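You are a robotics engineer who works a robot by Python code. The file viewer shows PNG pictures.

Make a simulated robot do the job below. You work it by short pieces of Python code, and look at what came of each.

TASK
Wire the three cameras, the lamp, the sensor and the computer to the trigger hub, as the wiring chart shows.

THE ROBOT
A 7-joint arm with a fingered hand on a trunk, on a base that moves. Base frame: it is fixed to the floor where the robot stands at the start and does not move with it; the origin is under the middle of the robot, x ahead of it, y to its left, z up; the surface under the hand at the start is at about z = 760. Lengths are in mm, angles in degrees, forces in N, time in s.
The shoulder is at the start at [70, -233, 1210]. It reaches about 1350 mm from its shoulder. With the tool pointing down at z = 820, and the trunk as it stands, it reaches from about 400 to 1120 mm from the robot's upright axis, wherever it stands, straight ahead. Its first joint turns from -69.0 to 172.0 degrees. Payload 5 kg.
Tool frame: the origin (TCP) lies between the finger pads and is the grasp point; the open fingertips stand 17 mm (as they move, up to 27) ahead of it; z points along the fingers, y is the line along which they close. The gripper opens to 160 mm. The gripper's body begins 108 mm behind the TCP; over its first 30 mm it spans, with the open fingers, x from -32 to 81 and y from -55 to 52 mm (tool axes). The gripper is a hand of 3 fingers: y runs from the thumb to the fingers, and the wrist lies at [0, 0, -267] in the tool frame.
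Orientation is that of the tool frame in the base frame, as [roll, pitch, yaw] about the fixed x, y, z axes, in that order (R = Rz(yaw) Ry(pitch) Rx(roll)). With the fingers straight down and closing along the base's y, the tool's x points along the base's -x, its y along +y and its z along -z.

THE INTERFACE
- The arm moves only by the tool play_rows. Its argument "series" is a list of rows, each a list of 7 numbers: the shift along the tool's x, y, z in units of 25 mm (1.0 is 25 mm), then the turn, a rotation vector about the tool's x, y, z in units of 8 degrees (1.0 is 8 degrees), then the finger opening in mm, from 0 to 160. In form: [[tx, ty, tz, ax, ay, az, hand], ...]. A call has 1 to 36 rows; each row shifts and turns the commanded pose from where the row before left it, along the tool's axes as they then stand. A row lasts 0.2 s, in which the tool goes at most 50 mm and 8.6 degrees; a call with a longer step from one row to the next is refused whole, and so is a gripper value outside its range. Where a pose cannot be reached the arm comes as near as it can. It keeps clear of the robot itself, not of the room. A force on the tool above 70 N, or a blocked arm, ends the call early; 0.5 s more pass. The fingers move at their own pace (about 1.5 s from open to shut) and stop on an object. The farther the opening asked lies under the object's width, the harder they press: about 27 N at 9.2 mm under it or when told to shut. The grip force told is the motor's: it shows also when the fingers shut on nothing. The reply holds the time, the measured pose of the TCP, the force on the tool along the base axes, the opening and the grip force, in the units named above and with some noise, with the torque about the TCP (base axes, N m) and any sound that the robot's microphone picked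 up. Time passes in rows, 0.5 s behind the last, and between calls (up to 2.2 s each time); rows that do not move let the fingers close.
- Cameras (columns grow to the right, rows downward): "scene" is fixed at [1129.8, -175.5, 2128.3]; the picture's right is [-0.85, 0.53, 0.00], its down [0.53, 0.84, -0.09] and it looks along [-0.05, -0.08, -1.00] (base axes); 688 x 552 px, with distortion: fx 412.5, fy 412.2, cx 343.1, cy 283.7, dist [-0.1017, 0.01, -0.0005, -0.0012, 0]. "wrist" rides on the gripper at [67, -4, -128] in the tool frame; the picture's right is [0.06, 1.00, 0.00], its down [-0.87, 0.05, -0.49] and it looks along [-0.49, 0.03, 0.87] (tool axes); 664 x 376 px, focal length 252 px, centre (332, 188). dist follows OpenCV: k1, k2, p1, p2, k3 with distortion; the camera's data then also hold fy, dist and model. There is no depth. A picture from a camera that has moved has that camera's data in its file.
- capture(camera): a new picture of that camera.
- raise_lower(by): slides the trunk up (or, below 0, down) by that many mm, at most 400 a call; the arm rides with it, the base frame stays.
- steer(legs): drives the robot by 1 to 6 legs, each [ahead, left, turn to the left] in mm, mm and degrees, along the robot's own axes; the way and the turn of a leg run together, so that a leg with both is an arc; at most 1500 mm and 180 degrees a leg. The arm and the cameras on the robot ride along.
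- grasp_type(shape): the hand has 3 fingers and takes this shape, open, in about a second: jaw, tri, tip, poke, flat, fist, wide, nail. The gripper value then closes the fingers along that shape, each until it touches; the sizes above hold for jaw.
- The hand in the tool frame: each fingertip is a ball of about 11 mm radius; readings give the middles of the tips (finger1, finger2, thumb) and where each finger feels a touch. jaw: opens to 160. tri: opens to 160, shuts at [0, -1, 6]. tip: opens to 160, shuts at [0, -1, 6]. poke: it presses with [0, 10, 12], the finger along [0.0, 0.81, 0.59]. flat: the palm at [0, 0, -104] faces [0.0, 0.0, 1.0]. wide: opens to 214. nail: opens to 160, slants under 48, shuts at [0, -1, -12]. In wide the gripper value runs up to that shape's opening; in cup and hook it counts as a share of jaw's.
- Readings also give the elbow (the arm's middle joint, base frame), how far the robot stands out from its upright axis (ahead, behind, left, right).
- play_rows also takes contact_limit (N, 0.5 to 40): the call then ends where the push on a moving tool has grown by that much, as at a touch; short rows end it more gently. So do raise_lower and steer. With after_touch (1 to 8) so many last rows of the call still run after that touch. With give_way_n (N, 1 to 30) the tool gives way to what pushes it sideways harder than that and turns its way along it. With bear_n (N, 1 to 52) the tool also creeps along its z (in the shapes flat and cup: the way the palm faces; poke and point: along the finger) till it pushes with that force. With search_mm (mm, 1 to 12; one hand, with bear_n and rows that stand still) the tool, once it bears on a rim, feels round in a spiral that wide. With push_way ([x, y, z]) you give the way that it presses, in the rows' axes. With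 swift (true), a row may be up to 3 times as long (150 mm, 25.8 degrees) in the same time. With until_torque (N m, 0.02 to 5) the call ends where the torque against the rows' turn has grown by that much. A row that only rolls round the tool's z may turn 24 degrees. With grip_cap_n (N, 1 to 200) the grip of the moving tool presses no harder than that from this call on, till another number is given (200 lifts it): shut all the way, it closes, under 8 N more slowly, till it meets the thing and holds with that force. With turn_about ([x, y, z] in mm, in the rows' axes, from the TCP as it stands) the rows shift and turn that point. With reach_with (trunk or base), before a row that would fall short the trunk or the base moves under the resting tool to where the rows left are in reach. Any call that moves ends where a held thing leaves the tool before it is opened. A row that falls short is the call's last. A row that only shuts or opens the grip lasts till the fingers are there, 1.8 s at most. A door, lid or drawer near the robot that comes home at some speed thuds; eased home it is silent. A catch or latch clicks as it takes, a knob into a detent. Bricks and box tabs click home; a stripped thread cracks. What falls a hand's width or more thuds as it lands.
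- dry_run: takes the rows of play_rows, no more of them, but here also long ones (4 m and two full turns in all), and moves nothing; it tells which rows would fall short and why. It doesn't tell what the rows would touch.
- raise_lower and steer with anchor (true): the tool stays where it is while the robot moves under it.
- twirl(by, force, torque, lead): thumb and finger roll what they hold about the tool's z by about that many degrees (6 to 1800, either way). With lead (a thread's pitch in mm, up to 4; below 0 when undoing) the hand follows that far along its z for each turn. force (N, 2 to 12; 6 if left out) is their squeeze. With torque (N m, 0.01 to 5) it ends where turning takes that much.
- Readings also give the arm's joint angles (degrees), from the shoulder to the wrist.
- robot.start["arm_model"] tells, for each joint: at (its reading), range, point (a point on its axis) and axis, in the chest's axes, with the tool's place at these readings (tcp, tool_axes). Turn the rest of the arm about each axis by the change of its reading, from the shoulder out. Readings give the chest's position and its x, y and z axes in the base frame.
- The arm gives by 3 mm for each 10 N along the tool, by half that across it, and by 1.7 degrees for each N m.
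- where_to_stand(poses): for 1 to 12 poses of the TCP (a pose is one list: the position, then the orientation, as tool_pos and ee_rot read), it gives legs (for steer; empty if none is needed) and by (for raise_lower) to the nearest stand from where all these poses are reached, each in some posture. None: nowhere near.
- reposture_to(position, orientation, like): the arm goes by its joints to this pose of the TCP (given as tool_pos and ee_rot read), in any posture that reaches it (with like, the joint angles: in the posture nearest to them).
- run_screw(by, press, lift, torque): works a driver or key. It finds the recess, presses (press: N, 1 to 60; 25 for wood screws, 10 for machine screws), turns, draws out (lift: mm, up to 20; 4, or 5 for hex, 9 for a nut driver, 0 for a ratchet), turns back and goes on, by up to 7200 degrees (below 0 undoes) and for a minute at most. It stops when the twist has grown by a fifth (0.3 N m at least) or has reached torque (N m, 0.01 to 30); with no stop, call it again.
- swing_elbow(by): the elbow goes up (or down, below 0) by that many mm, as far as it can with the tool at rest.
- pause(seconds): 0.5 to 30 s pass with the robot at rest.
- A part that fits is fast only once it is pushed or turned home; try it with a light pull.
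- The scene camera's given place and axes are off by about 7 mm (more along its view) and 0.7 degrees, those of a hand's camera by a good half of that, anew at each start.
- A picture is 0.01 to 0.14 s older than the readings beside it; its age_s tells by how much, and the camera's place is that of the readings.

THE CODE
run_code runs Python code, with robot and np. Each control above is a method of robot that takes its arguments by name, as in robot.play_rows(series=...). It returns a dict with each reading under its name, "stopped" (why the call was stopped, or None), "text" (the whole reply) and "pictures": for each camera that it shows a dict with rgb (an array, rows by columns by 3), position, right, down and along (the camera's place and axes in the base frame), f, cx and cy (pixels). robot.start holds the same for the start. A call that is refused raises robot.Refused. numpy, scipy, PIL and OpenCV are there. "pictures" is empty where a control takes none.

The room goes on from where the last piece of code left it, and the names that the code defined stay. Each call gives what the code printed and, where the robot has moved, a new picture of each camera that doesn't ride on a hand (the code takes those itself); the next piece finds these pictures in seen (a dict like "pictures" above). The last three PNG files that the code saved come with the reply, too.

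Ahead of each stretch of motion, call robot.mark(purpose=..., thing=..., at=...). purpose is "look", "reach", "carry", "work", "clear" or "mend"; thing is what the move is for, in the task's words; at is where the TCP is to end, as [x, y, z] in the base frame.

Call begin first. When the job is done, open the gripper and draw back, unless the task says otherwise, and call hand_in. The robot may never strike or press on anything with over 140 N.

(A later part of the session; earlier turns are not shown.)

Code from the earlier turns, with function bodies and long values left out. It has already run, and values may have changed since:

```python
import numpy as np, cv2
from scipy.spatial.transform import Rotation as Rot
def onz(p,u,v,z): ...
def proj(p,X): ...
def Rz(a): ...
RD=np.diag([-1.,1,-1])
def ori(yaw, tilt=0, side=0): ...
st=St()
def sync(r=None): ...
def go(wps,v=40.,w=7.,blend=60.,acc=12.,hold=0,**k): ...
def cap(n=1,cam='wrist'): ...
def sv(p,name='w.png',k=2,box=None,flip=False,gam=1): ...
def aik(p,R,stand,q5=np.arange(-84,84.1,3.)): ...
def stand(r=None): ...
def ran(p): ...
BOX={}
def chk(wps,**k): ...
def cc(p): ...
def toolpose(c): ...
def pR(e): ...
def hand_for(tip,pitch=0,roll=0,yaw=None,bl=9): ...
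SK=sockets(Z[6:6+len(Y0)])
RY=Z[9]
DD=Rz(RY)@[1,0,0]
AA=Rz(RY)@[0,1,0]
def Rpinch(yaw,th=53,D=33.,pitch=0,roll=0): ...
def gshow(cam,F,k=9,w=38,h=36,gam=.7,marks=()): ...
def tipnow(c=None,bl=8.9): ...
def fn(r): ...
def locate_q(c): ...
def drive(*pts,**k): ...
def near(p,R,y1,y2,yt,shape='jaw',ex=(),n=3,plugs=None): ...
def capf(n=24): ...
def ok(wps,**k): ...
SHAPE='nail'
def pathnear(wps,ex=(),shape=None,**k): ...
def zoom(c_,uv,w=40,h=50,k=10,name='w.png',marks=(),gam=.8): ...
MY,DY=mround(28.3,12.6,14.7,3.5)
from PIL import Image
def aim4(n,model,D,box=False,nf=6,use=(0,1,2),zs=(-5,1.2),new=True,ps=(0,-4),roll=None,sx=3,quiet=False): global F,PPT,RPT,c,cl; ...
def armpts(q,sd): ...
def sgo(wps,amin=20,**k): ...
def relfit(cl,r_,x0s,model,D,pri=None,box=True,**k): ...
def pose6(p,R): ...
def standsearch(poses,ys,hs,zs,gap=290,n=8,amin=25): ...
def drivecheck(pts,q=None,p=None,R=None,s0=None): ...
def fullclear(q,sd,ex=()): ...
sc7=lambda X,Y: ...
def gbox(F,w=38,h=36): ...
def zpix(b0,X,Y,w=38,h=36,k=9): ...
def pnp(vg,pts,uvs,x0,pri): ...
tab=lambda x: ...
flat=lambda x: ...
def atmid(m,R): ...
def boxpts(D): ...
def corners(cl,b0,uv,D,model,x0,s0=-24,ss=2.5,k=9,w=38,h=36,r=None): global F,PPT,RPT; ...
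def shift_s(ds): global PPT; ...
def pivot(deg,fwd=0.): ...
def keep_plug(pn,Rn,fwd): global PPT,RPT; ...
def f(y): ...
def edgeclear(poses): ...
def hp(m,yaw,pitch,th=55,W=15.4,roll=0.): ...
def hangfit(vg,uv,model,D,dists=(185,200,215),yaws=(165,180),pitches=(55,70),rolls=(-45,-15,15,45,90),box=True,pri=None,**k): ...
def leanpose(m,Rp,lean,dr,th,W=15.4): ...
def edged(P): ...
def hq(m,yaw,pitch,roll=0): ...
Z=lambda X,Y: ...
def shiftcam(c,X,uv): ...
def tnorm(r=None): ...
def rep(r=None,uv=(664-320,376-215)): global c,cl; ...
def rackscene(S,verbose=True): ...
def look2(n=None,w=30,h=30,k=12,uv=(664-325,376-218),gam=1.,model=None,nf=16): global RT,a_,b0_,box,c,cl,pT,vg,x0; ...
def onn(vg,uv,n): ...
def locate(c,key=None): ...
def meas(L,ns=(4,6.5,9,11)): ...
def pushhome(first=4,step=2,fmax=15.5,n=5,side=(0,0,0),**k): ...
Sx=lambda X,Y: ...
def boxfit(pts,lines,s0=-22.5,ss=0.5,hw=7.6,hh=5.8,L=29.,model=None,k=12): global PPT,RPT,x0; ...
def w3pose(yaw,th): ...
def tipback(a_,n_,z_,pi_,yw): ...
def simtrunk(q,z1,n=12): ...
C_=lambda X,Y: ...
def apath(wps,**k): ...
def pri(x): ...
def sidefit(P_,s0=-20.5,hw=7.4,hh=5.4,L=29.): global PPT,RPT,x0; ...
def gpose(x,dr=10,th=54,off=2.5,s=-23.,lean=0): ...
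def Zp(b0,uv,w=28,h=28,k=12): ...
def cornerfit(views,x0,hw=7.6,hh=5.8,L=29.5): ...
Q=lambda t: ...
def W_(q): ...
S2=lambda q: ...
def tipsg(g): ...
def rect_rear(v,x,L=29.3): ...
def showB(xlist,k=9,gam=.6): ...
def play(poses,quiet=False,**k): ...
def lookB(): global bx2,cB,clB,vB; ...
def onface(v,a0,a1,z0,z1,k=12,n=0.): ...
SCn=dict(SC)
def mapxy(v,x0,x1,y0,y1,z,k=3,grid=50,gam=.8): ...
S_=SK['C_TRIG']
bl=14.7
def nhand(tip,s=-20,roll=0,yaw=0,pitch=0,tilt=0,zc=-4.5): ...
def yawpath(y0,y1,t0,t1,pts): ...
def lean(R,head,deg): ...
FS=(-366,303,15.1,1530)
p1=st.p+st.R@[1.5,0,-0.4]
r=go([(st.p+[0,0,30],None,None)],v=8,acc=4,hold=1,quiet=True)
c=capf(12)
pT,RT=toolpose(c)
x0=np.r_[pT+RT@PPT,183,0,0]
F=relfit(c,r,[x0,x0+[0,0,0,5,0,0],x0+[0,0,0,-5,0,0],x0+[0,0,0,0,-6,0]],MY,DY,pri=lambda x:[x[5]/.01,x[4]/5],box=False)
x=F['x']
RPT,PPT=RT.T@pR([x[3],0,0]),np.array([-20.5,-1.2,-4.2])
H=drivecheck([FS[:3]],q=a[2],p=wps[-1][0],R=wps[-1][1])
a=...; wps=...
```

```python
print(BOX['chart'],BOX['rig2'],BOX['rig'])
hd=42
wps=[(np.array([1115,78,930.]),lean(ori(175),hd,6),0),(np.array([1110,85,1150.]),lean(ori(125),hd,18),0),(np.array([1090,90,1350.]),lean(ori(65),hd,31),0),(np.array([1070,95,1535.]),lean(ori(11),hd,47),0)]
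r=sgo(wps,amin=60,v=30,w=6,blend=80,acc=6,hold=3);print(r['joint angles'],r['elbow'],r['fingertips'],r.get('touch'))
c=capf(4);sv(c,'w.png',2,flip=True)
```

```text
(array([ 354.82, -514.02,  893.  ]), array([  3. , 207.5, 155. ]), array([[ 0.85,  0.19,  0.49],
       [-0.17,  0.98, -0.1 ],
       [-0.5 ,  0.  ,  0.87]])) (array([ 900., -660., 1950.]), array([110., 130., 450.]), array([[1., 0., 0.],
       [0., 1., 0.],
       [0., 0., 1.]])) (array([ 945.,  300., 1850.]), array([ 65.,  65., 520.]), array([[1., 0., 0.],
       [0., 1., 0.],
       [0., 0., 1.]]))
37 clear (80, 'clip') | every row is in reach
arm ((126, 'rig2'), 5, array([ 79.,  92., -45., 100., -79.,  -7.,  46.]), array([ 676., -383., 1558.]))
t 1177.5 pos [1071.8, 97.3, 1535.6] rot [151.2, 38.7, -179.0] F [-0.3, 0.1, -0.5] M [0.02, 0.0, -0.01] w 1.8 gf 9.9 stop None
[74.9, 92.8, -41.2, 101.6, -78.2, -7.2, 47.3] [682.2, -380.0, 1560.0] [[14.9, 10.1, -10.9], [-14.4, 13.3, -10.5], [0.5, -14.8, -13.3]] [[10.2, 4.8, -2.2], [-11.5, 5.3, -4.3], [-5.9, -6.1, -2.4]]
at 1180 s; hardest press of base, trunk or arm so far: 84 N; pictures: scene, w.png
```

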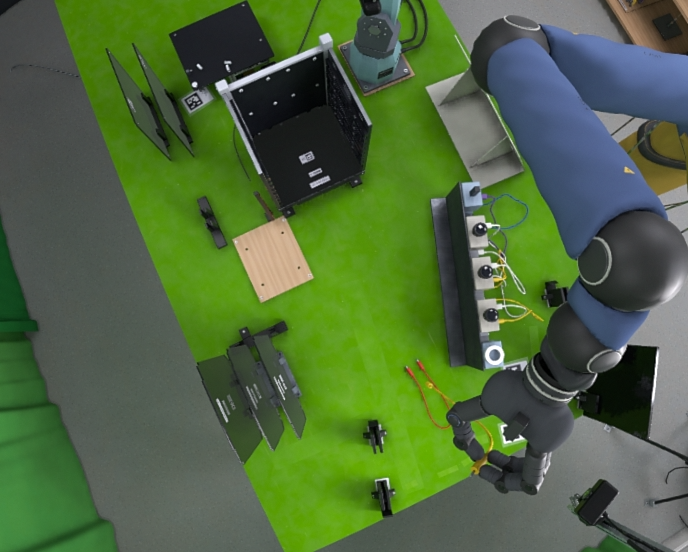

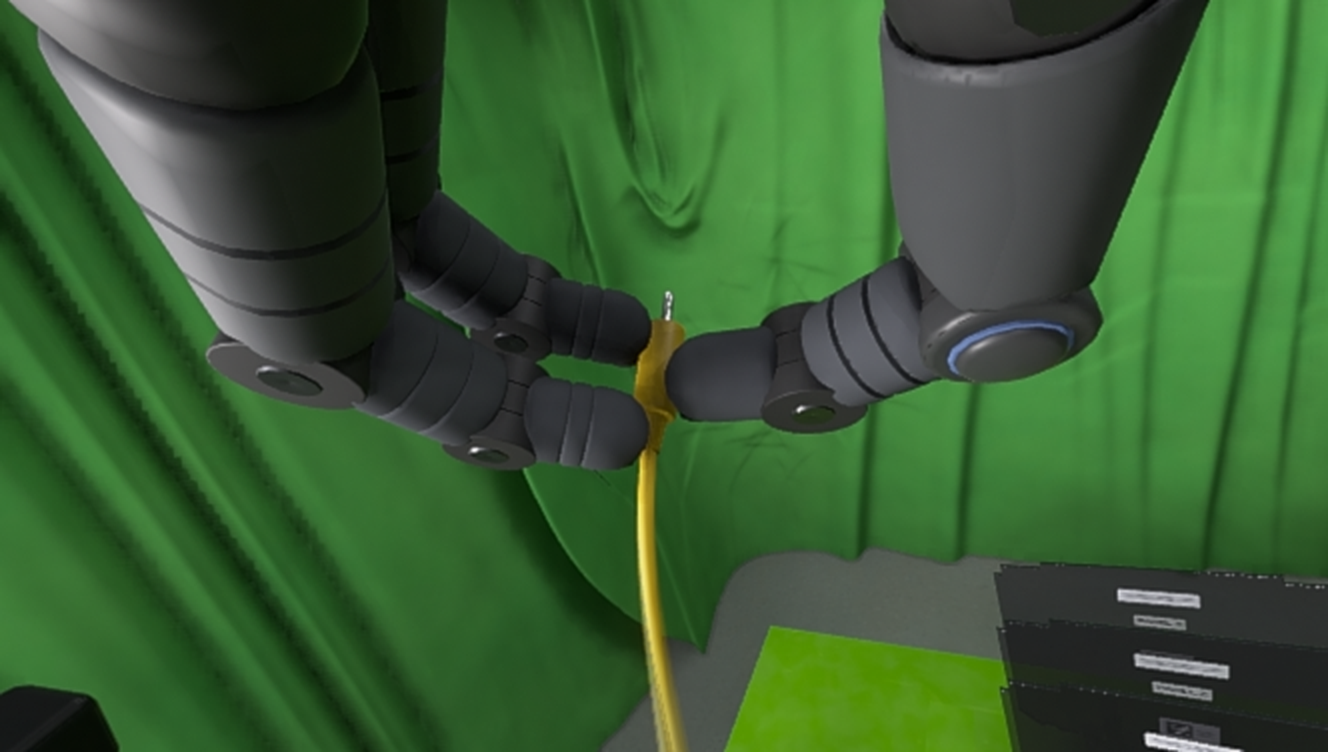

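```python
s=cap(3,'scene');SCn['rgb']=s['rgb'];sv(s,'s.png',6,box=(390,340,520,490))
for z in (1020,1050,1080):print(onz(SCn,430,386,z).round())
SHAPE
pC,RC=nhand(S_+DD*8,-20.5,-13)
def b1hand(n,depth,s=-23,roll=0,yaw=0,pitch=0,th=55,W=12.6,bl=14.7,dy=0):
    Rpl=pR([RY+yaw,pitch,roll]);m=SK[n]+DD*depth+Rpl@[-bl+s,0,0];R=Rpl@Rz(dy)@Rpinch(0,th,W+18.5);return m-R@np.array([7.5,0,5.6]),R
for ro in (0,-15,-30,-45,15):
    for th in (55,62):
        p,R=b1hand('H_T1',14.7,roll=ro,th=th,s=-24);print(ro,th,near(p,R,14,9,-13,shape='jaw',n=4))
```

```text
[1024.   93. 1020.]
[1027.   86. 1050.]
[1030.   79. 1080.]
0 55 [(-0.5, 'H_T2', 'th1.0'), (0.1, 'hub', 'f20.0'), (11.7, 'A_TRIG', 'f22.0'), (18.6, 'tops', 'f21.25')]
0 62 [(-1.0, 'H_T2', 'th1.0'), (2.1, 'hub', 'f2nail'), (10.5, 'holder1', 'wrist'), (18.0, 'A_TRIG', 'f22.0')]
-15 55 [(0.1, 'hub', 'f20.0'), (4.9, 'H_T2', 'th0.5'), (22.8, 'tops', 'f21.25'), (24.1, 'plate', 'f1nail')]
-15 62 [(2.1, 'hub', 'f2nail'), (3.5, 'H_T2', 'th1.0'), (11.6, 'holder1', 'wrist'), (24.7, 'plate', 'f1nail')]
-30 55 [(0.1, 'hub', 'f20.0'), (9.5, 'H_T2', 'th0.25'), (21.0, 'plate', 'f10.0'), (29.7, 'tops', 'f21.25')]
-30 62 [(2.1, 'hub', 'f2nail'), (8.6, 'H_T2', 'th0.5'), (16.0, 'holder1', 'wrist'), (18.4, 'holder2', 'wrist')]
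-45 55 [(0.1, 'hub', 'f20.0'), (13.8, 'H_T2', 'th0.0'), (13.9, 'holder2', 'wrist'), (17.6, 'plate', 'f10.25')]
-45 62 [(-5.8, 'holder2', 'wrist'), (2.1, 'hub', 'f2nail'), (13.3, 'H_T2', 'th0.25'), (17.4, 'plate', 'f10.25')]
15 55 [(-2.3, 'H_T2', 'th1.0'), (0.1, 'hub', 'f20.0'), (10.7, 'A_TRIG', 'f22.0'), (16.9, 'tops', 'f21.25')]
15 62 [(-1.1, 'H_T2', 'th1.0'), (2.1, 'hub', 'f2nail'), (3.3, 'holder1', 'wrist'), (16.2, 'A_TRIG', 'f22.0')]
at 1184 s; hardest press of base, trunk or arm so far: 84 N; pictures: s.png
```

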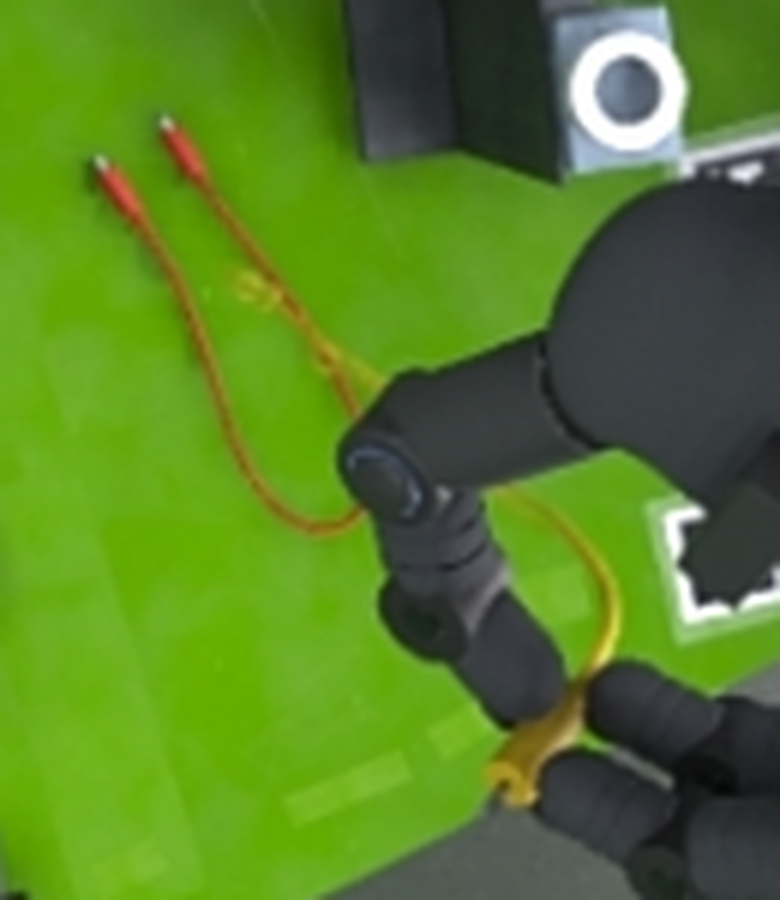

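```python
pT1,RT1=b1hand('H_T1',14.7,roll=-28,th=55,s=-24)
def edgegrab(y,z=700,side=1):
    Rp=pR([173,78,0]);m=np.array([296.8+.115*y-24,y,z]);R=Rp@Rpinch(0,54,32);return m-R@np.array([7.5,0,5.6]),R
pE,RE_=edgegrab(-60)
for gap in (706,620,540):
    print(gap);standsearch([(pC,RC),(pT1,RT1),(pE,RE_)],[200,303,400],[15,25,35],[1530],gap=gap,n=3,amin=40)
```

```text
706
23.2 [-366.0, 303.0, 35.0, 1530.0] [([84.0, 27.0, 124.0, 65.0, 52.0, 19.0, 144.0], (143, 'lens0')), ([42.0, 56.0, -74.0, 69.0, -36.0, -70.0, 64.0], (42, 'holder2')), ([-28.0, 75.0, -38.0, 108.0, -4.0, -46.0, -122.0], (193, 'table'))]
22.9 [-366.0, 303.0, 25.0, 1530.0] [([84.0, 17.0, 124.0, 60.0, 52.0, 22.0, 148.0], (143, 'lens0')), ([53.0, 45.0, -86.0, 64.0, -36.0, -69.0, 62.0], (42, 'holder2')), ([-2.0, 72.0, -56.0, 107.0, -12.0, -47.0, -125.0], (193, 'table'))]
22.3 [-355.0, 400.0, 25.0, 1530.0] [([83.0, 25.0, 125.0, 56.0, 52.0, 23.0, 144.0], (143, 'lens0')), ([50.0, 52.0, -86.0, 68.0, -28.0, -66.0, 57.0], (42, 'holder2')), ([-7.0, 79.0, -59.0, 104.0, -4.0, -39.0, -126.0], (193, 'table'))]
620
26.4 [-269.0, 400.0, 15.0, 1530.0] [([84.0, 8.0, 121.0, 69.0, 52.0, 15.0, 140.0], (143, 'lens0')), ([57.0, 45.0, -97.0, 75.0, -36.0, -71.0, 67.0], (42, 'holder2')), ([-7.0, 74.0, -55.0, 108.0, -4.0, -43.0, -139.0], (193, 'table'))]
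26.3 [-280.0, 303.0, 25.0, 1530.0] [([85.0, 10.0, 121.0, 77.0, 52.0, 12.0, 141.0], (143, 'lens0')), ([47.0, 49.0, -81.0, 76.0, -44.0, -77.0, 71.0], (42, 'holder2')), ([23.0, 75.0, -97.0, 112.0, 4.0, -52.0, -122.0], (193, 'table'))]
26.2 [-269.0, 400.0, 25.0, 1530.0] [([84.0, 19.0, 121.0, 73.0, 52.0, 12.0, 136.0], (143, 'lens0')), ([48.0, 57.0, -88.0, 80.0, -36.0, -72.0, 69.0], (42, 'holder2')), ([27.0, 80.0, -108.0, 109.0, 12.0, -43.0, -125.0], (193, 'table'))]
540
32.0 [-189.0, 400.0, 35.0, 1530.0] [([-34.0, 98.0, -16.0, 88.0, -52.0, 3.0, 63.0], (143, 'lens0')), ([27.0, 68.0, -71.0, 92.0, -44.0, -78.0, 82.0], (42, 'holder2')), ([4.0, 79.0, -104.0, 111.0, 36.0, -46.0, -128.0], (193, 'table'))]
27.4 [-189.0, 400.0, 25.0, 1530.0] [([84.0, 15.0, 120.0, 86.0, 52.0, 5.0, 130.0], (143, 'lens0')), ([44.0, 60.0, -86.0, 89.0, -44.0, -79.0, 79.0], (42, 'holder2')), ([-26.0, 78.0, -57.0, 112.0, 20.0, -44.0, -139.0], (193, 'table'))]
27.3 [-200.0, 303.0, 25.0, 1530.0] [([85.0, 6.0, 120.0, 90.0, 52.0, 4.0, 136.0], (143, 'lens0')), ([38.0, 51.0, -71.0, 86.0, -52.0, -86.0, 77.0], (42, 'holder2')), ([16.0, 74.0, -99.0, 116.0, 20.0, -55.0, -133.0], (193, 'table'))]
at 1184 s; hardest press of base, trunk or arm so far: 84 N; pictures: none, as the robot has not moved
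```

```python
FS2=(-360,310,22)
H=drivecheck([FS2]);print(np.round(H[::3]))
r=drive(FS2);print(r['fingertips'],r.get('touch'))
```

```text
arm (142, 'rig2') hand (175, 'rig') table gap 40 end [-360.  310.   22. 1529.] [ 583. -173. 1535.]
[[1049.   76. 1535.]
 [ 985.   22. 1535.]
 [ 916.  -27. 1535.]
 [ 844.  -71. 1535.]
 [ 768. -108. 1535.]
 [ 690. -140. 1535.]
 [ 610. -166. 1535.]]
t 1188.8 pos [583.7, -172.2, 1535.7] rot [151.2, 38.9, 151.6] F [-0.7, 0.2, -0.2] M [0.01, 0.0, -0.01] w 1.8 gf 10.6 stop None
[-363.4, 310.9, 22.7]
[[14.9, 10.1, -10.9], [-14.4, 13.3, -10.5], [0.5, -14.8, -13.3]] [[9.1, 4.3, -1.5], [-12.3, 4.6, -3.6], [-5.1, -5.8, -2.3]]
at 1189 s; hardest press of base, trunk or arm so far: 84 N; pictures: scene
```

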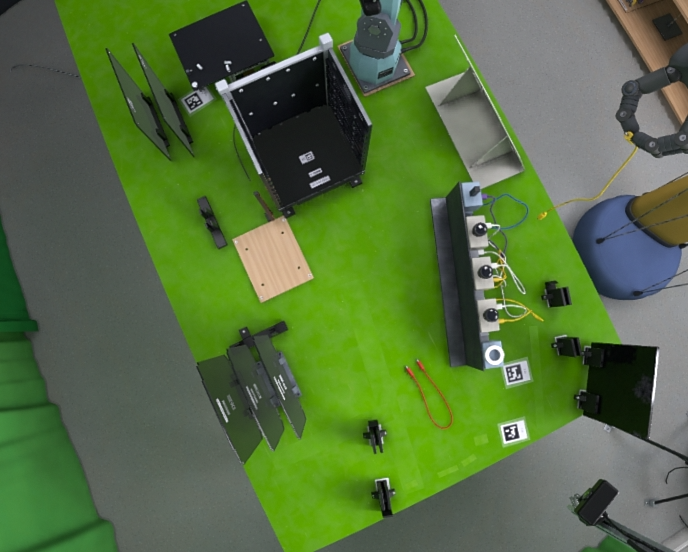

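```python
for z in (1040,1070):print(onz(SCn,543,216,z).round())
sync()
pA,RA=nhand(S_-DD*45+[0,0,8],-20.5,-13)
wps=[(np.array([300,-55,1340.]),lean(ori(RY),0,40),0),(np.array([280,-50,1190.]),lean(ori(RY),-5,32),0)]
wps2=[(np.array([430,-85,1060.]),lean(ori(RY),-10,20),0),(pA-DD*25+[0,0,25],lean(RA,-20,3),0),(pA,RA,0)]
a=apath(wps+wps2);print(pathnear(wps+wps2),a);chk(wps+wps2);print(apath(wps))
```

```text
[ 507. -126. 1040.]
[ 524. -127. 1070.]
[('B_DATA', (30.7, 'f21.25')), ('C_DATA', (39.7, 'th0.75')), ('tops', (53.6, 'f21.75')), ('lens-124', (175.3, 'f20.0'))] ((168, 'lens0'), -5, array([ 61.,  61., -76.,  67., -85., -16.,  55.]), array([ 217., -210., 1393.]))
26 clear (67, 'lens-124') | would fall short: row 10, 11, 25, 26 (row 10: joint 4 at its end (1 is at the shoulder); short by 16.0 mm and 1.0 degrees; another posture of the arm reaches the last pose; with reach_with the robot looks for a place from which th
((460, 'rig2'), -5, array([ 60., 102., -68., 147., -71., -32.,  92.]), array([ -61., -413., 1586.]))
at 1192 s; hardest press of base, trunk or arm so far: 84 N; pictures: scene
```

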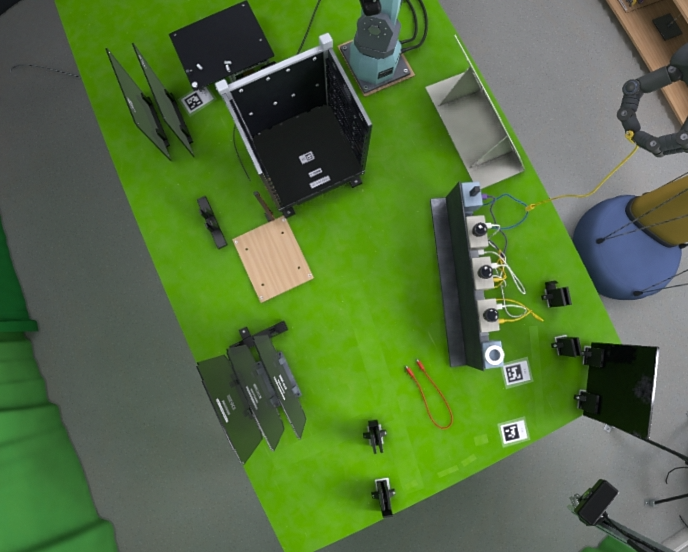

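```python
sd=stand()
o=aik(pC,RC,sd,np.arange(-84,84.1,6.))
for q in o:
    if q[4]<0 and abs(q[2])<110: print(q.round(),armpts(q[:7],sd)[0][3].round(),fullclear(q,sd))
wps=[(np.array([305,-95,1340.]),lean(ori(RY),0,33),0),(np.array([292,-90,1190.]),lean(ori(RY),0,22),0)]
wps2=[(np.array([430,-100,1060.]),lean(ori(RY),5,14),0),(pA-DD*25+[0,0,25],lean(RA,0,3),0),(pA,RA,0),(pC,RC,0)]
print(chk(wps+wps2)['text']);print(apath(wps))
```

```text
[  77.   55. -108.   53.  -72.    3.   49.   12.  267. -152. 1441.] [ 267. -152. 1441.] (143, 'lens0')
[  26.   26.   23.   66.   -6. -105.  -68.   10.  121.  -20. 1101.] [ 121.  -20. 1101.] (144, 'lens0')
[  27.   26.   25.   66.  -12. -105.  -64.   10.  123.  -16. 1102.] [ 123.  -16. 1102.] (144, 'lens0')
[  27.   26.   27.   65.  -18. -105.  -59.   10.  125.  -13. 1103.] [ 125.  -13. 1103.] (144, 'lens0')
[  28.   25.   28.   65.  -24. -105.  -54.   10.  129.  -11. 1104.] [ 129.  -11. 1104.] (144, 'lens0')
[  28.   25.   30.   64.  -30. -106.  -50.    9.  133.   -8. 1107.] [ 133.   -8. 1107.] (144, 'lens0')
[  29.   25.   31.   63.  -36. -106.  -45.    9.  137.   -5. 1110.] [ 137.   -5. 1110.] (144, 'lens0')
[  30.   25.   33.   62.  -42. -106.  -40.    9.  143.   -3. 1114.] [ 143.   -3. 1114.] (144, 'lens0')
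[  31.   25.   34.   60.  -48. -107.  -35.    8.  149.   -1. 1118.] [ 149.   -1. 1118.] (144, 'lens0')
[  32.   25.   36.   59.  -54. -107.  -30.    8.  155.    1. 1124.] [ 155.    1. 1124.] (144, 'lens0')
[  33.   25.   37.   57.  -60. -108.  -25.    7.  163.    3. 1130.] [ 163.    3. 1130.] (142, 'lens-124')
[  69.   56.  -90.   50.  -78.   -7.   44.    6.  255. -160. 1406.] [ 255. -160. 1406.] (143, 'lens0')
[  34.   25.   38.   55.  -66. -109.  -20.    6.  170.    4. 1137.] [ 170.    4. 1137.] (138, 'lens-124')
[  36.   25.   40.   53.  -72. -110.  -15.    5.  179.    5. 1145.] [ 179.    5. 1145.] (134, 'lens-124')
[  37.   25.   41.   50.  -78. -112.  -10.    3.  188.    7. 1154.] [ 188.    7. 1154.] (130, 'lens-124')
26 clear (25, 'lens-124') | every row is in reach
every row is in reach
fingertips at the last pose, as now bent (base frame): [[599.0, -128.0, 911.0], [626.0, -140.0, 910.0], [602.0, -156.0, 918.0]]
((460, 'rig2'), 2, array([ 63., 106., -68., 139., -70., -16.,  83.]), array([ -92., -419., 1596.]))
at 1195 s; hardest press of base, trunk or arm so far: 84 N; pictures: scene
```

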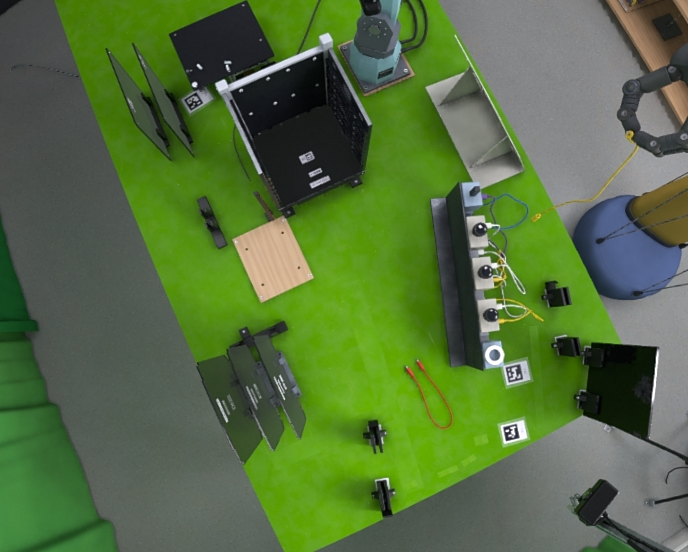

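```python
w0=(np.array([330,-100,1440.]),lean(ori(RY),0,38),0);w1=(np.array([296,-92,1300.]),lean(ori(RY),0,30),0)
r=sgo([w0,w1],amin=60,v=26,w=5,blend=70,acc=4,hold=2);print(r['joint angles'],r['elbow'])
ss=[robot.capture(camera='scene')['pictures']['scene']['rgb'] for i in range(2)]
Image.fromarray(np.hstack([x_[130:300,520:688] for x_ in ss])).resize((1344,680),Image.LANCZOS).save('s.png')
c=cap(1);sv(c,'w.png',2,flip=True)
```

```text
22 clear (407, 'rig2') | every row is in reach
arm ((460, 'rig2'), -2, array([ 70., 109., -58., 143., -77., -11.,  85.]), array([-132., -426., 1601.]))
t 1203.6 pos [295.4, -94.3, 1299.2] rot [165.4, 26.7, 150.0] F [-0.1, 0.0, -0.5] M [0.0, 0.0, 0.01] w 1.8 gf 9.7 stop None
[52.8, 114.2, -49.1, 143.0, -66.1, -12.4, 84.1] [-145.1, -423.1, 1673.6]
at 1206 s; hardest press of base, trunk or arm so far: 84 N; pictures: scene, s.png, w.png
```

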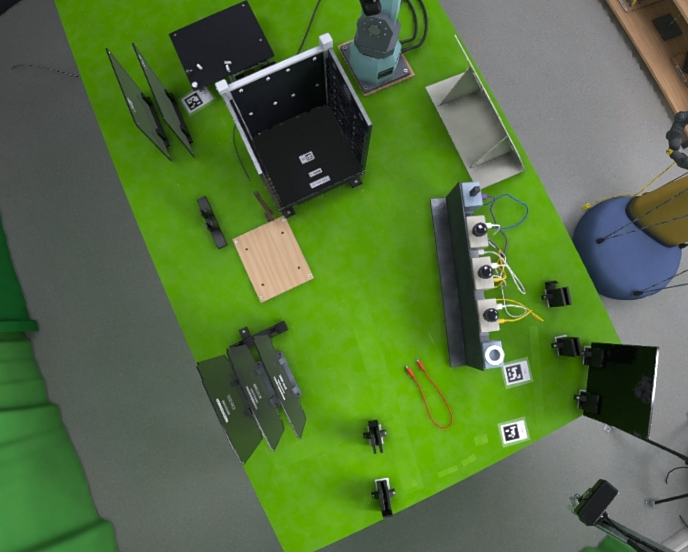

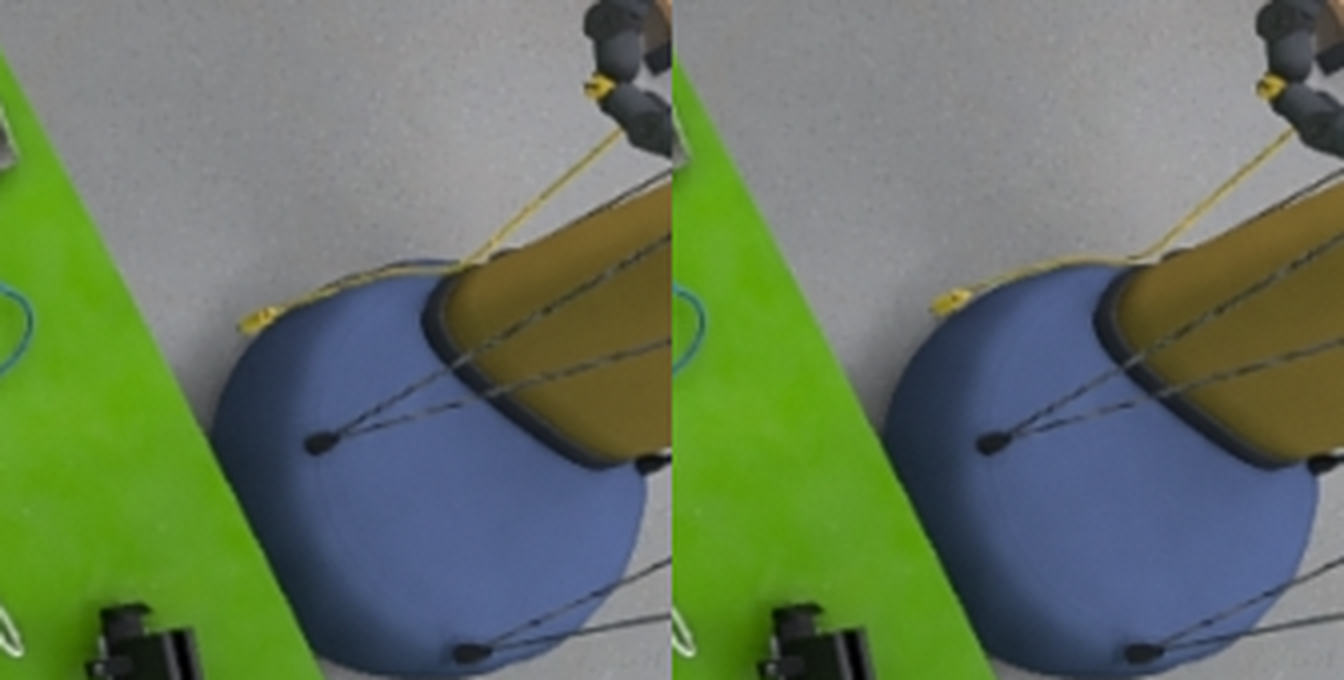

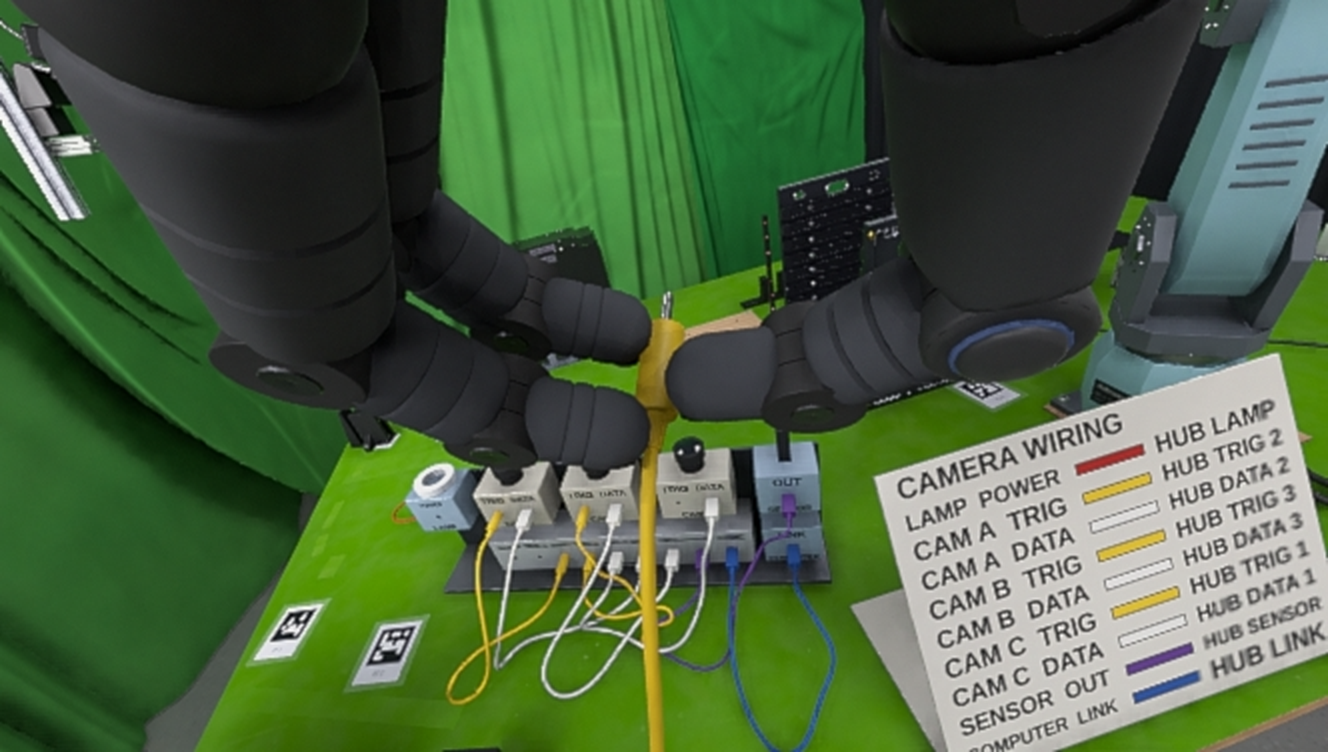

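```python
for z in (810,840):print(onz(SCn,584,208,z).round(),onz(SCn,587,206,z).round())
wps=[(np.array([292,-90,1175.]),lean(ori(RY),0,22),0),(np.array([430,-100,1060.]),lean(ori(RY),5,14),0),(pA-DD*25+[0,0,25],lean(RA,0,3),0),(pA,RA,0)]
print(pathnear(wps),apath(wps));print(ok(wps,v=24,w=5,blend=40,acc=5))
```

```text
[231. -62. 810.] [218. -62. 810.]
[252. -65. 840.] [238. -65. 840.]
[('B_DATA', (30.7, 'f21.25')), ('C_DATA', (39.7, 'th0.75')), ('tops', (53.6, 'f21.75')), ('lens-124', (164.7, 'f20.0'))] ((168, 'lens0'), -5, array([ 54.,  60., -63.,  65., -88., -21.,  52.]), array([ 208., -207., 1363.]))
25 clear (67, 'lens-124') | every row is in reach
True
at 1206 s; hardest press of base, trunk or arm so far: 84 N; pictures: scene
```

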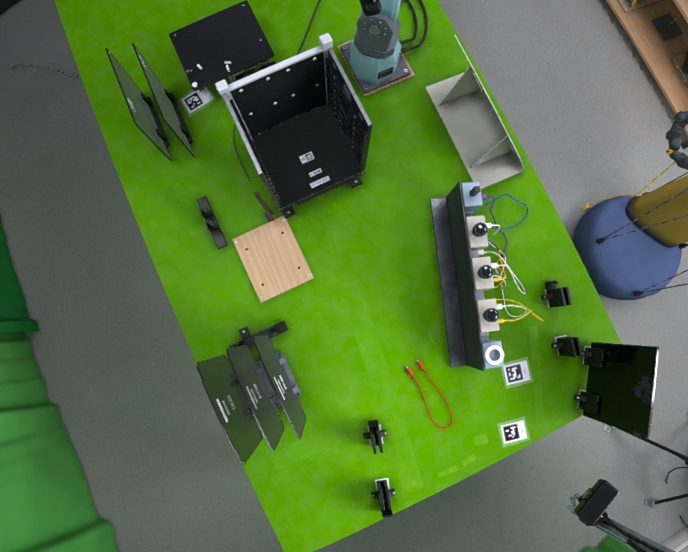

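```python
r=sgo(wps,amin=60,v=24,w=5,blend=40,acc=5,hold=2);print(r['joint angles'],r['elbow'],r['fingertips'],r.get('touch'))
keep=(st.p.copy(),st.R.copy())
c=capf(16);cl=locate(c);aim4('C_TRIG',MY,DY,new=False,zs=(-4.5,1.0));print(ran(toolpose(cl)[0])-ran(keep[0]))
```

```text
25 clear (67, 'lens-124') | every row is in reach
arm ((168, 'lens0'), -4, array([ 54.,  60., -64.,  65., -88., -21.,  52.]), array([ 209., -207., 1364.]))
t 1212.7 pos [557.9, -123.5, 911.9] rot [-167.2, 0.0, 153.5] F [-0.2, -0.1, -1.0] M [0.03, 0.03, 0.0] w 1.8 gf 9.8 stop None
[68.0, 62.3, -88.2, 68.6, -80.2, -10.7, 55.8] [231.1, -223.8, 1419.1] [[14.9, 10.1, -10.9], [-14.4, 13.3, -10.5], [0.5, -14.8, -13.3]] [[8.9, 4.3, -2.4], [-12.3, 5.0, -3.5], [-4.8, -5.9, -2.7]]
sockets ['C_TRIG', 'H_LAMP', 'H_T1'] shift [ 1.01 -0.24 -0.46 -0.01  0.06  0.06] res 0.0435
sc 38 ypr [ -0.55   2.87 -12.87] sd [0.26 0.22 0.44 0.22 0.77 0.01] PPT [-20.88  -0.    -3.58] [-1.    0.    0.05]
tip minus socket (a,n,z) [-1.87 43.03  6.18]
[-1.51 -1.61 -0.21]
at 1213 s; hardest press of base, trunk or arm so far: 84 N; pictures: scene, w.png, f.png
```

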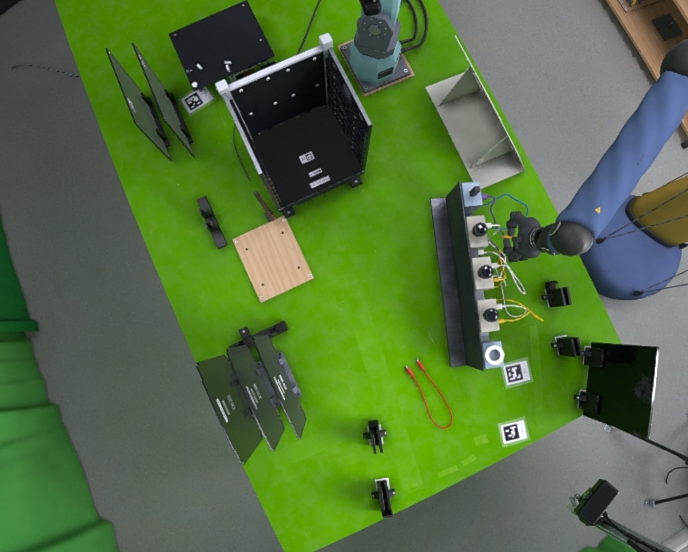

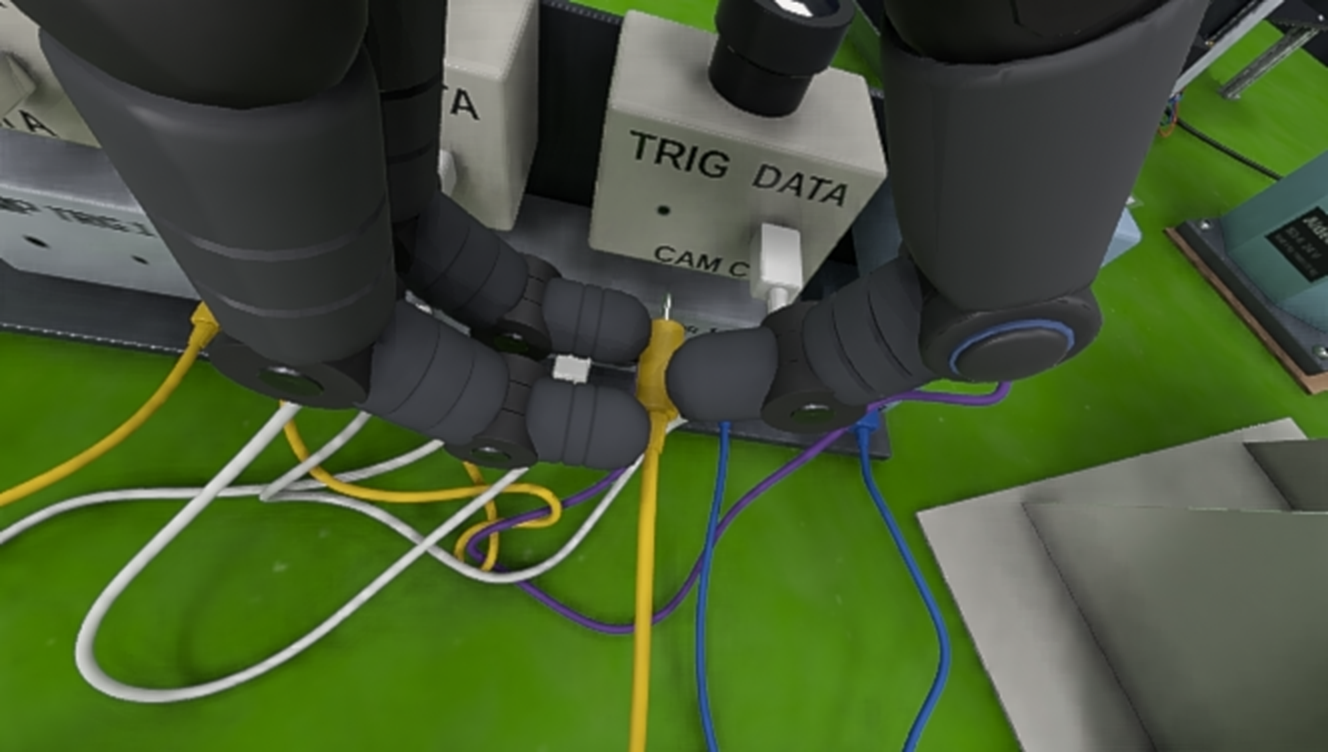

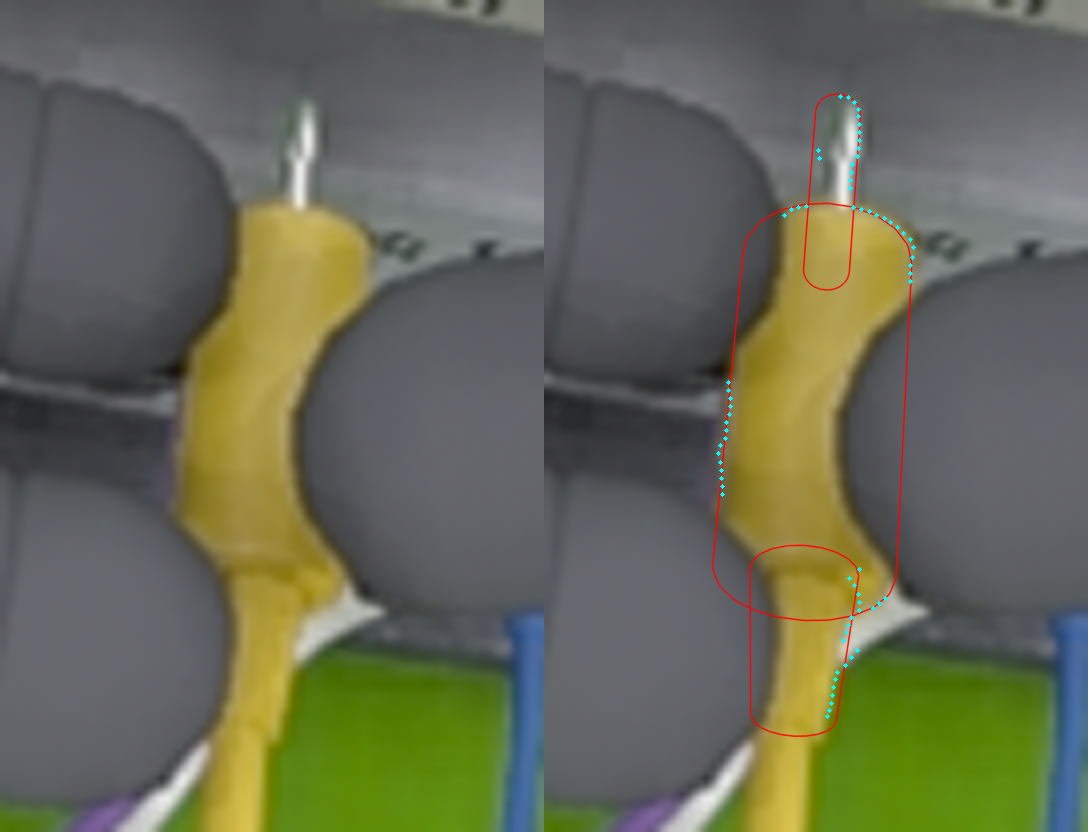

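```python
p,R=hand_for(S_-DD*3,pitch=1.2,roll=-13,yaw=RY,bl=bl);pm,Rm=hand_for(S_-DD*18+[0,0,1],pitch=1.2,roll=-13,yaw=RY,bl=bl)
wps=[(pm,Rm,0),(p,R,0)];print(pathnear(wps))
r=sgo(wps,v=10,w=3,blend=8,acc=4,hold=2);print(fn(r),r['joint angles'])
c=capf(24);cl=locate(c);aim4('C_TRIG',MY,DY,new=False,zs=(-4.2,1.0))
vg=cc(cl);u=proj(vg,S_)[0];zoom(vg,u,w=25,h=25,k=16,marks=[u],name='z.png');None
```

```text
[('C_DATA', (8.8, 'th0.5')), ('B_DATA', (9.9, 'f21.5')), ('tops', (13.2, 'f21.0'))]
6 clear (35, 'lens-124') | every row is in reach
arm ((149, 'lens0'), 4, array([ 69.,  59., -89.,  60., -78., -10.,  50.]), array([ 239., -189., 1417.]))
t 1214.8 pos [595.6, -140.6, 903.1] rot [-166.9, 1.7, 154.0] F [0.0, -0.7, -0.6] M [0.01, -0.03, -0.03] w 1.8 gf 10.1 stop None
[-0.43 -0.27 -0.21] [71.2, 59.7, -93.6, 61.8, -77.0, -8.8, 52.1]
sockets ['H_T1'] shift [ 0.42 -1.02 -0.4   0.02  0.02 -0.03] res 0.018
sc 42 ypr [ -1.5   -2.65 -13.17] sd [0.25 0.22 0.39 0.2  0.54 0.01] PPT [-20.79  -0.64  -4.18] [-1.   -0.03 -0.01]
tip minus socket (a,n,z) [-1.17  3.81  2.42]
at 1215 s; hardest press of base, trunk or arm so far: 84 N; pictures: scene, w.png, f.png, z.png
```

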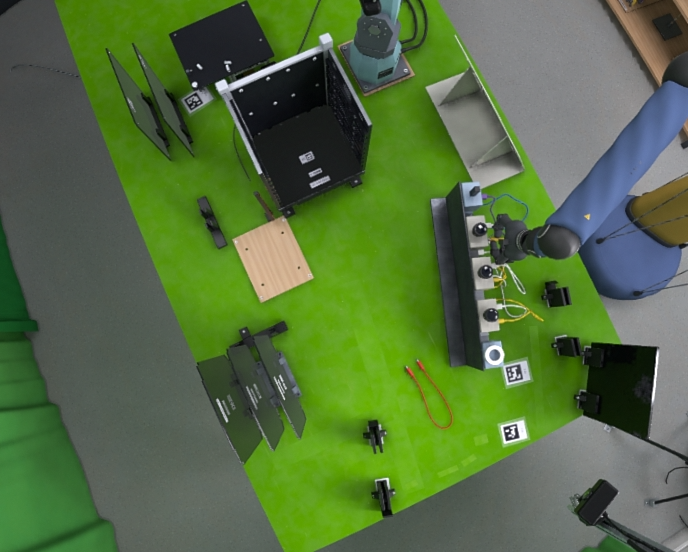

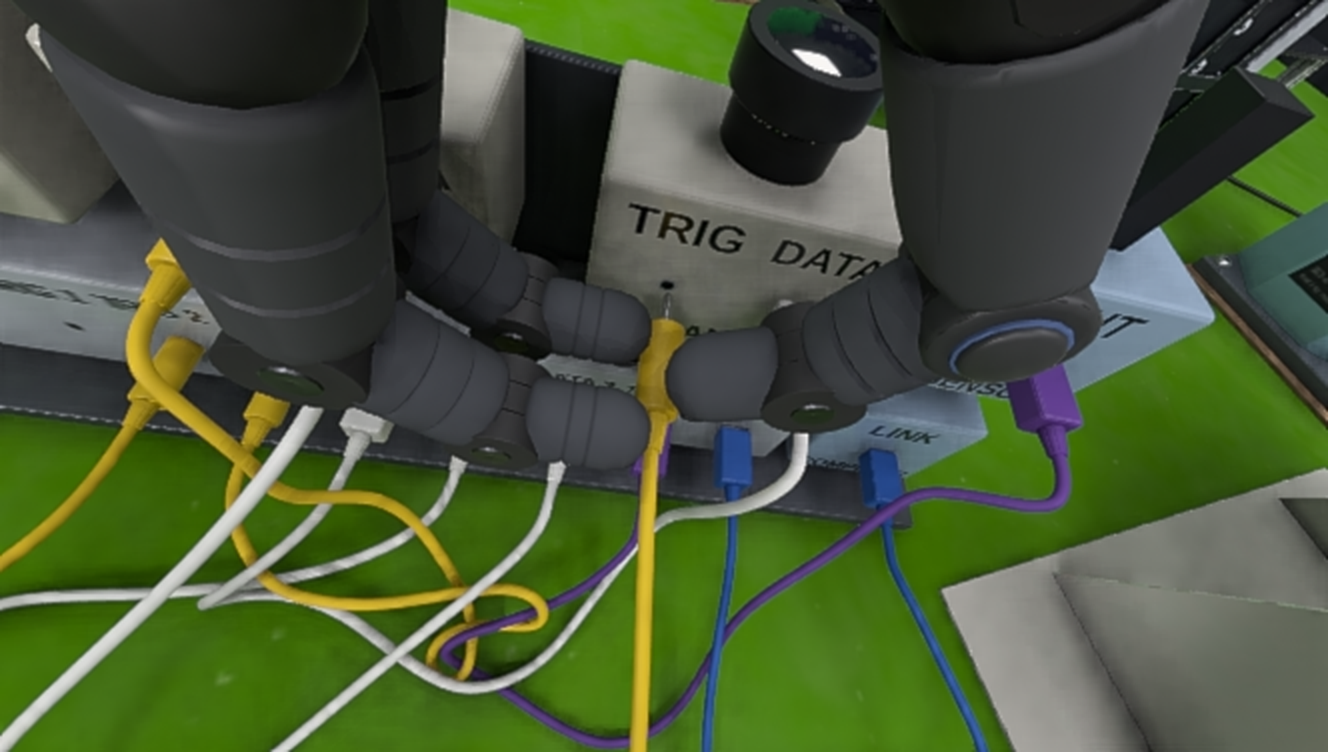

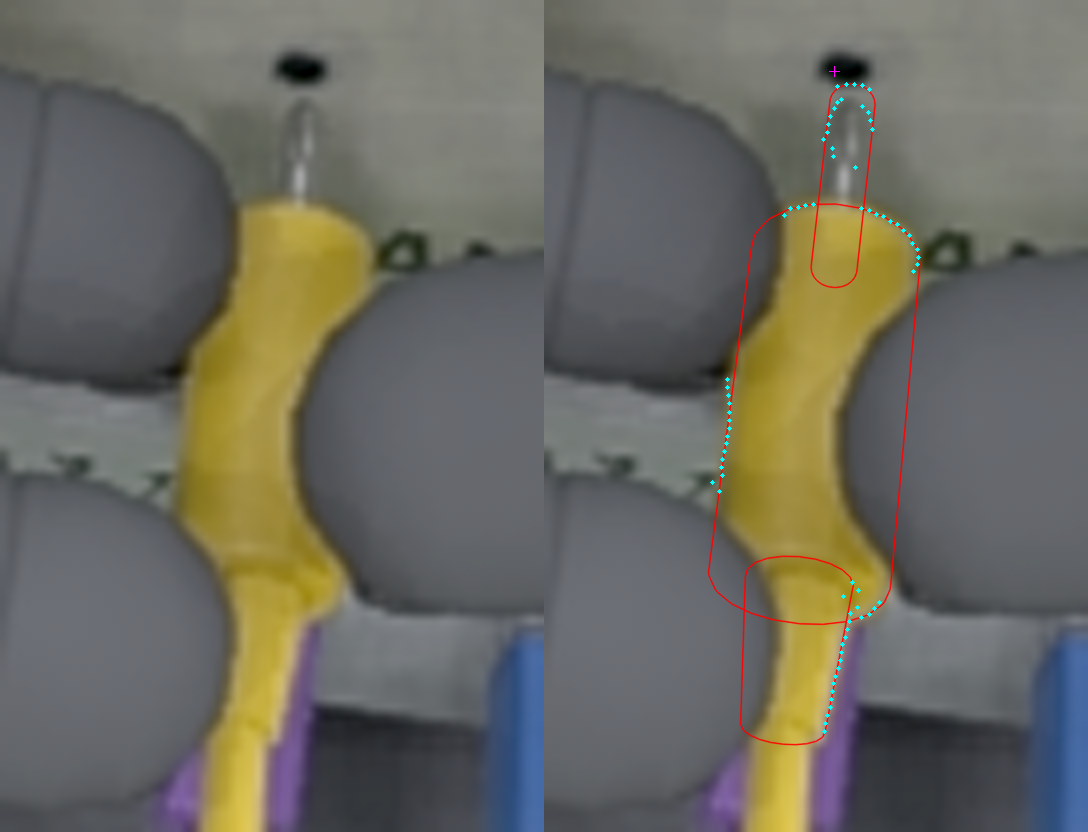

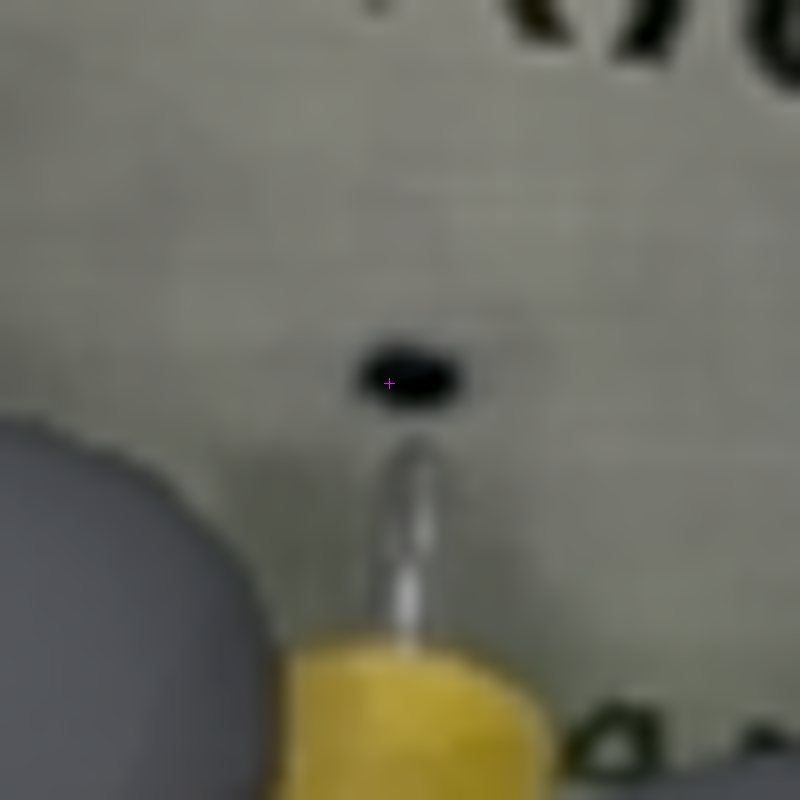

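```python
robot.mark(purpose='work',thing='yellow plug into CAM C TRIG',at=pC.tolist())
RPT=Rot.align_vectors([[-1,-0.01,0.03]],[RD.T[:,0]])[0].as_matrix()@RD.T;PPT=np.array([-20.85,-0.3,-3.7])
def stepin(d,side=(0,0,0),v=2):
    global c,cl,vg
    r=go([(st.p+DD*d+np.array(side),None,None)],v=v,acc=v,hold=2,quiet=True)
    c=capf(16);cl=locate_q(c);vg=cc(cl);pT,RT=toolpose(cl)
    print('F',fn(r).round(1),'gf',r['finger_force'],'tip',(ran(tipnow(cl,bl))-ran(S_)).round(1),r['fingertips'],r['stopped'])
    u=proj(vg,S_)[0];zoom(vg,u+[0,-8],w=25,h=25,k=16,marks=[u],name='z.png');return r
r=stepin(5.5,AA*0.3+[0,0,0.2])
```

```text
F [-0.2  0.9 -0.2] gf 10.0 tip [-0.8 -2.   1.8] [[14.9, 10.1, -10.9], [-14.4, 13.3, -10.5], [0.5, -14.8, -13.3]] None
at 1216 s; hardest press of base, trunk or arm so far: 84 N; pictures: scene, z.png
```

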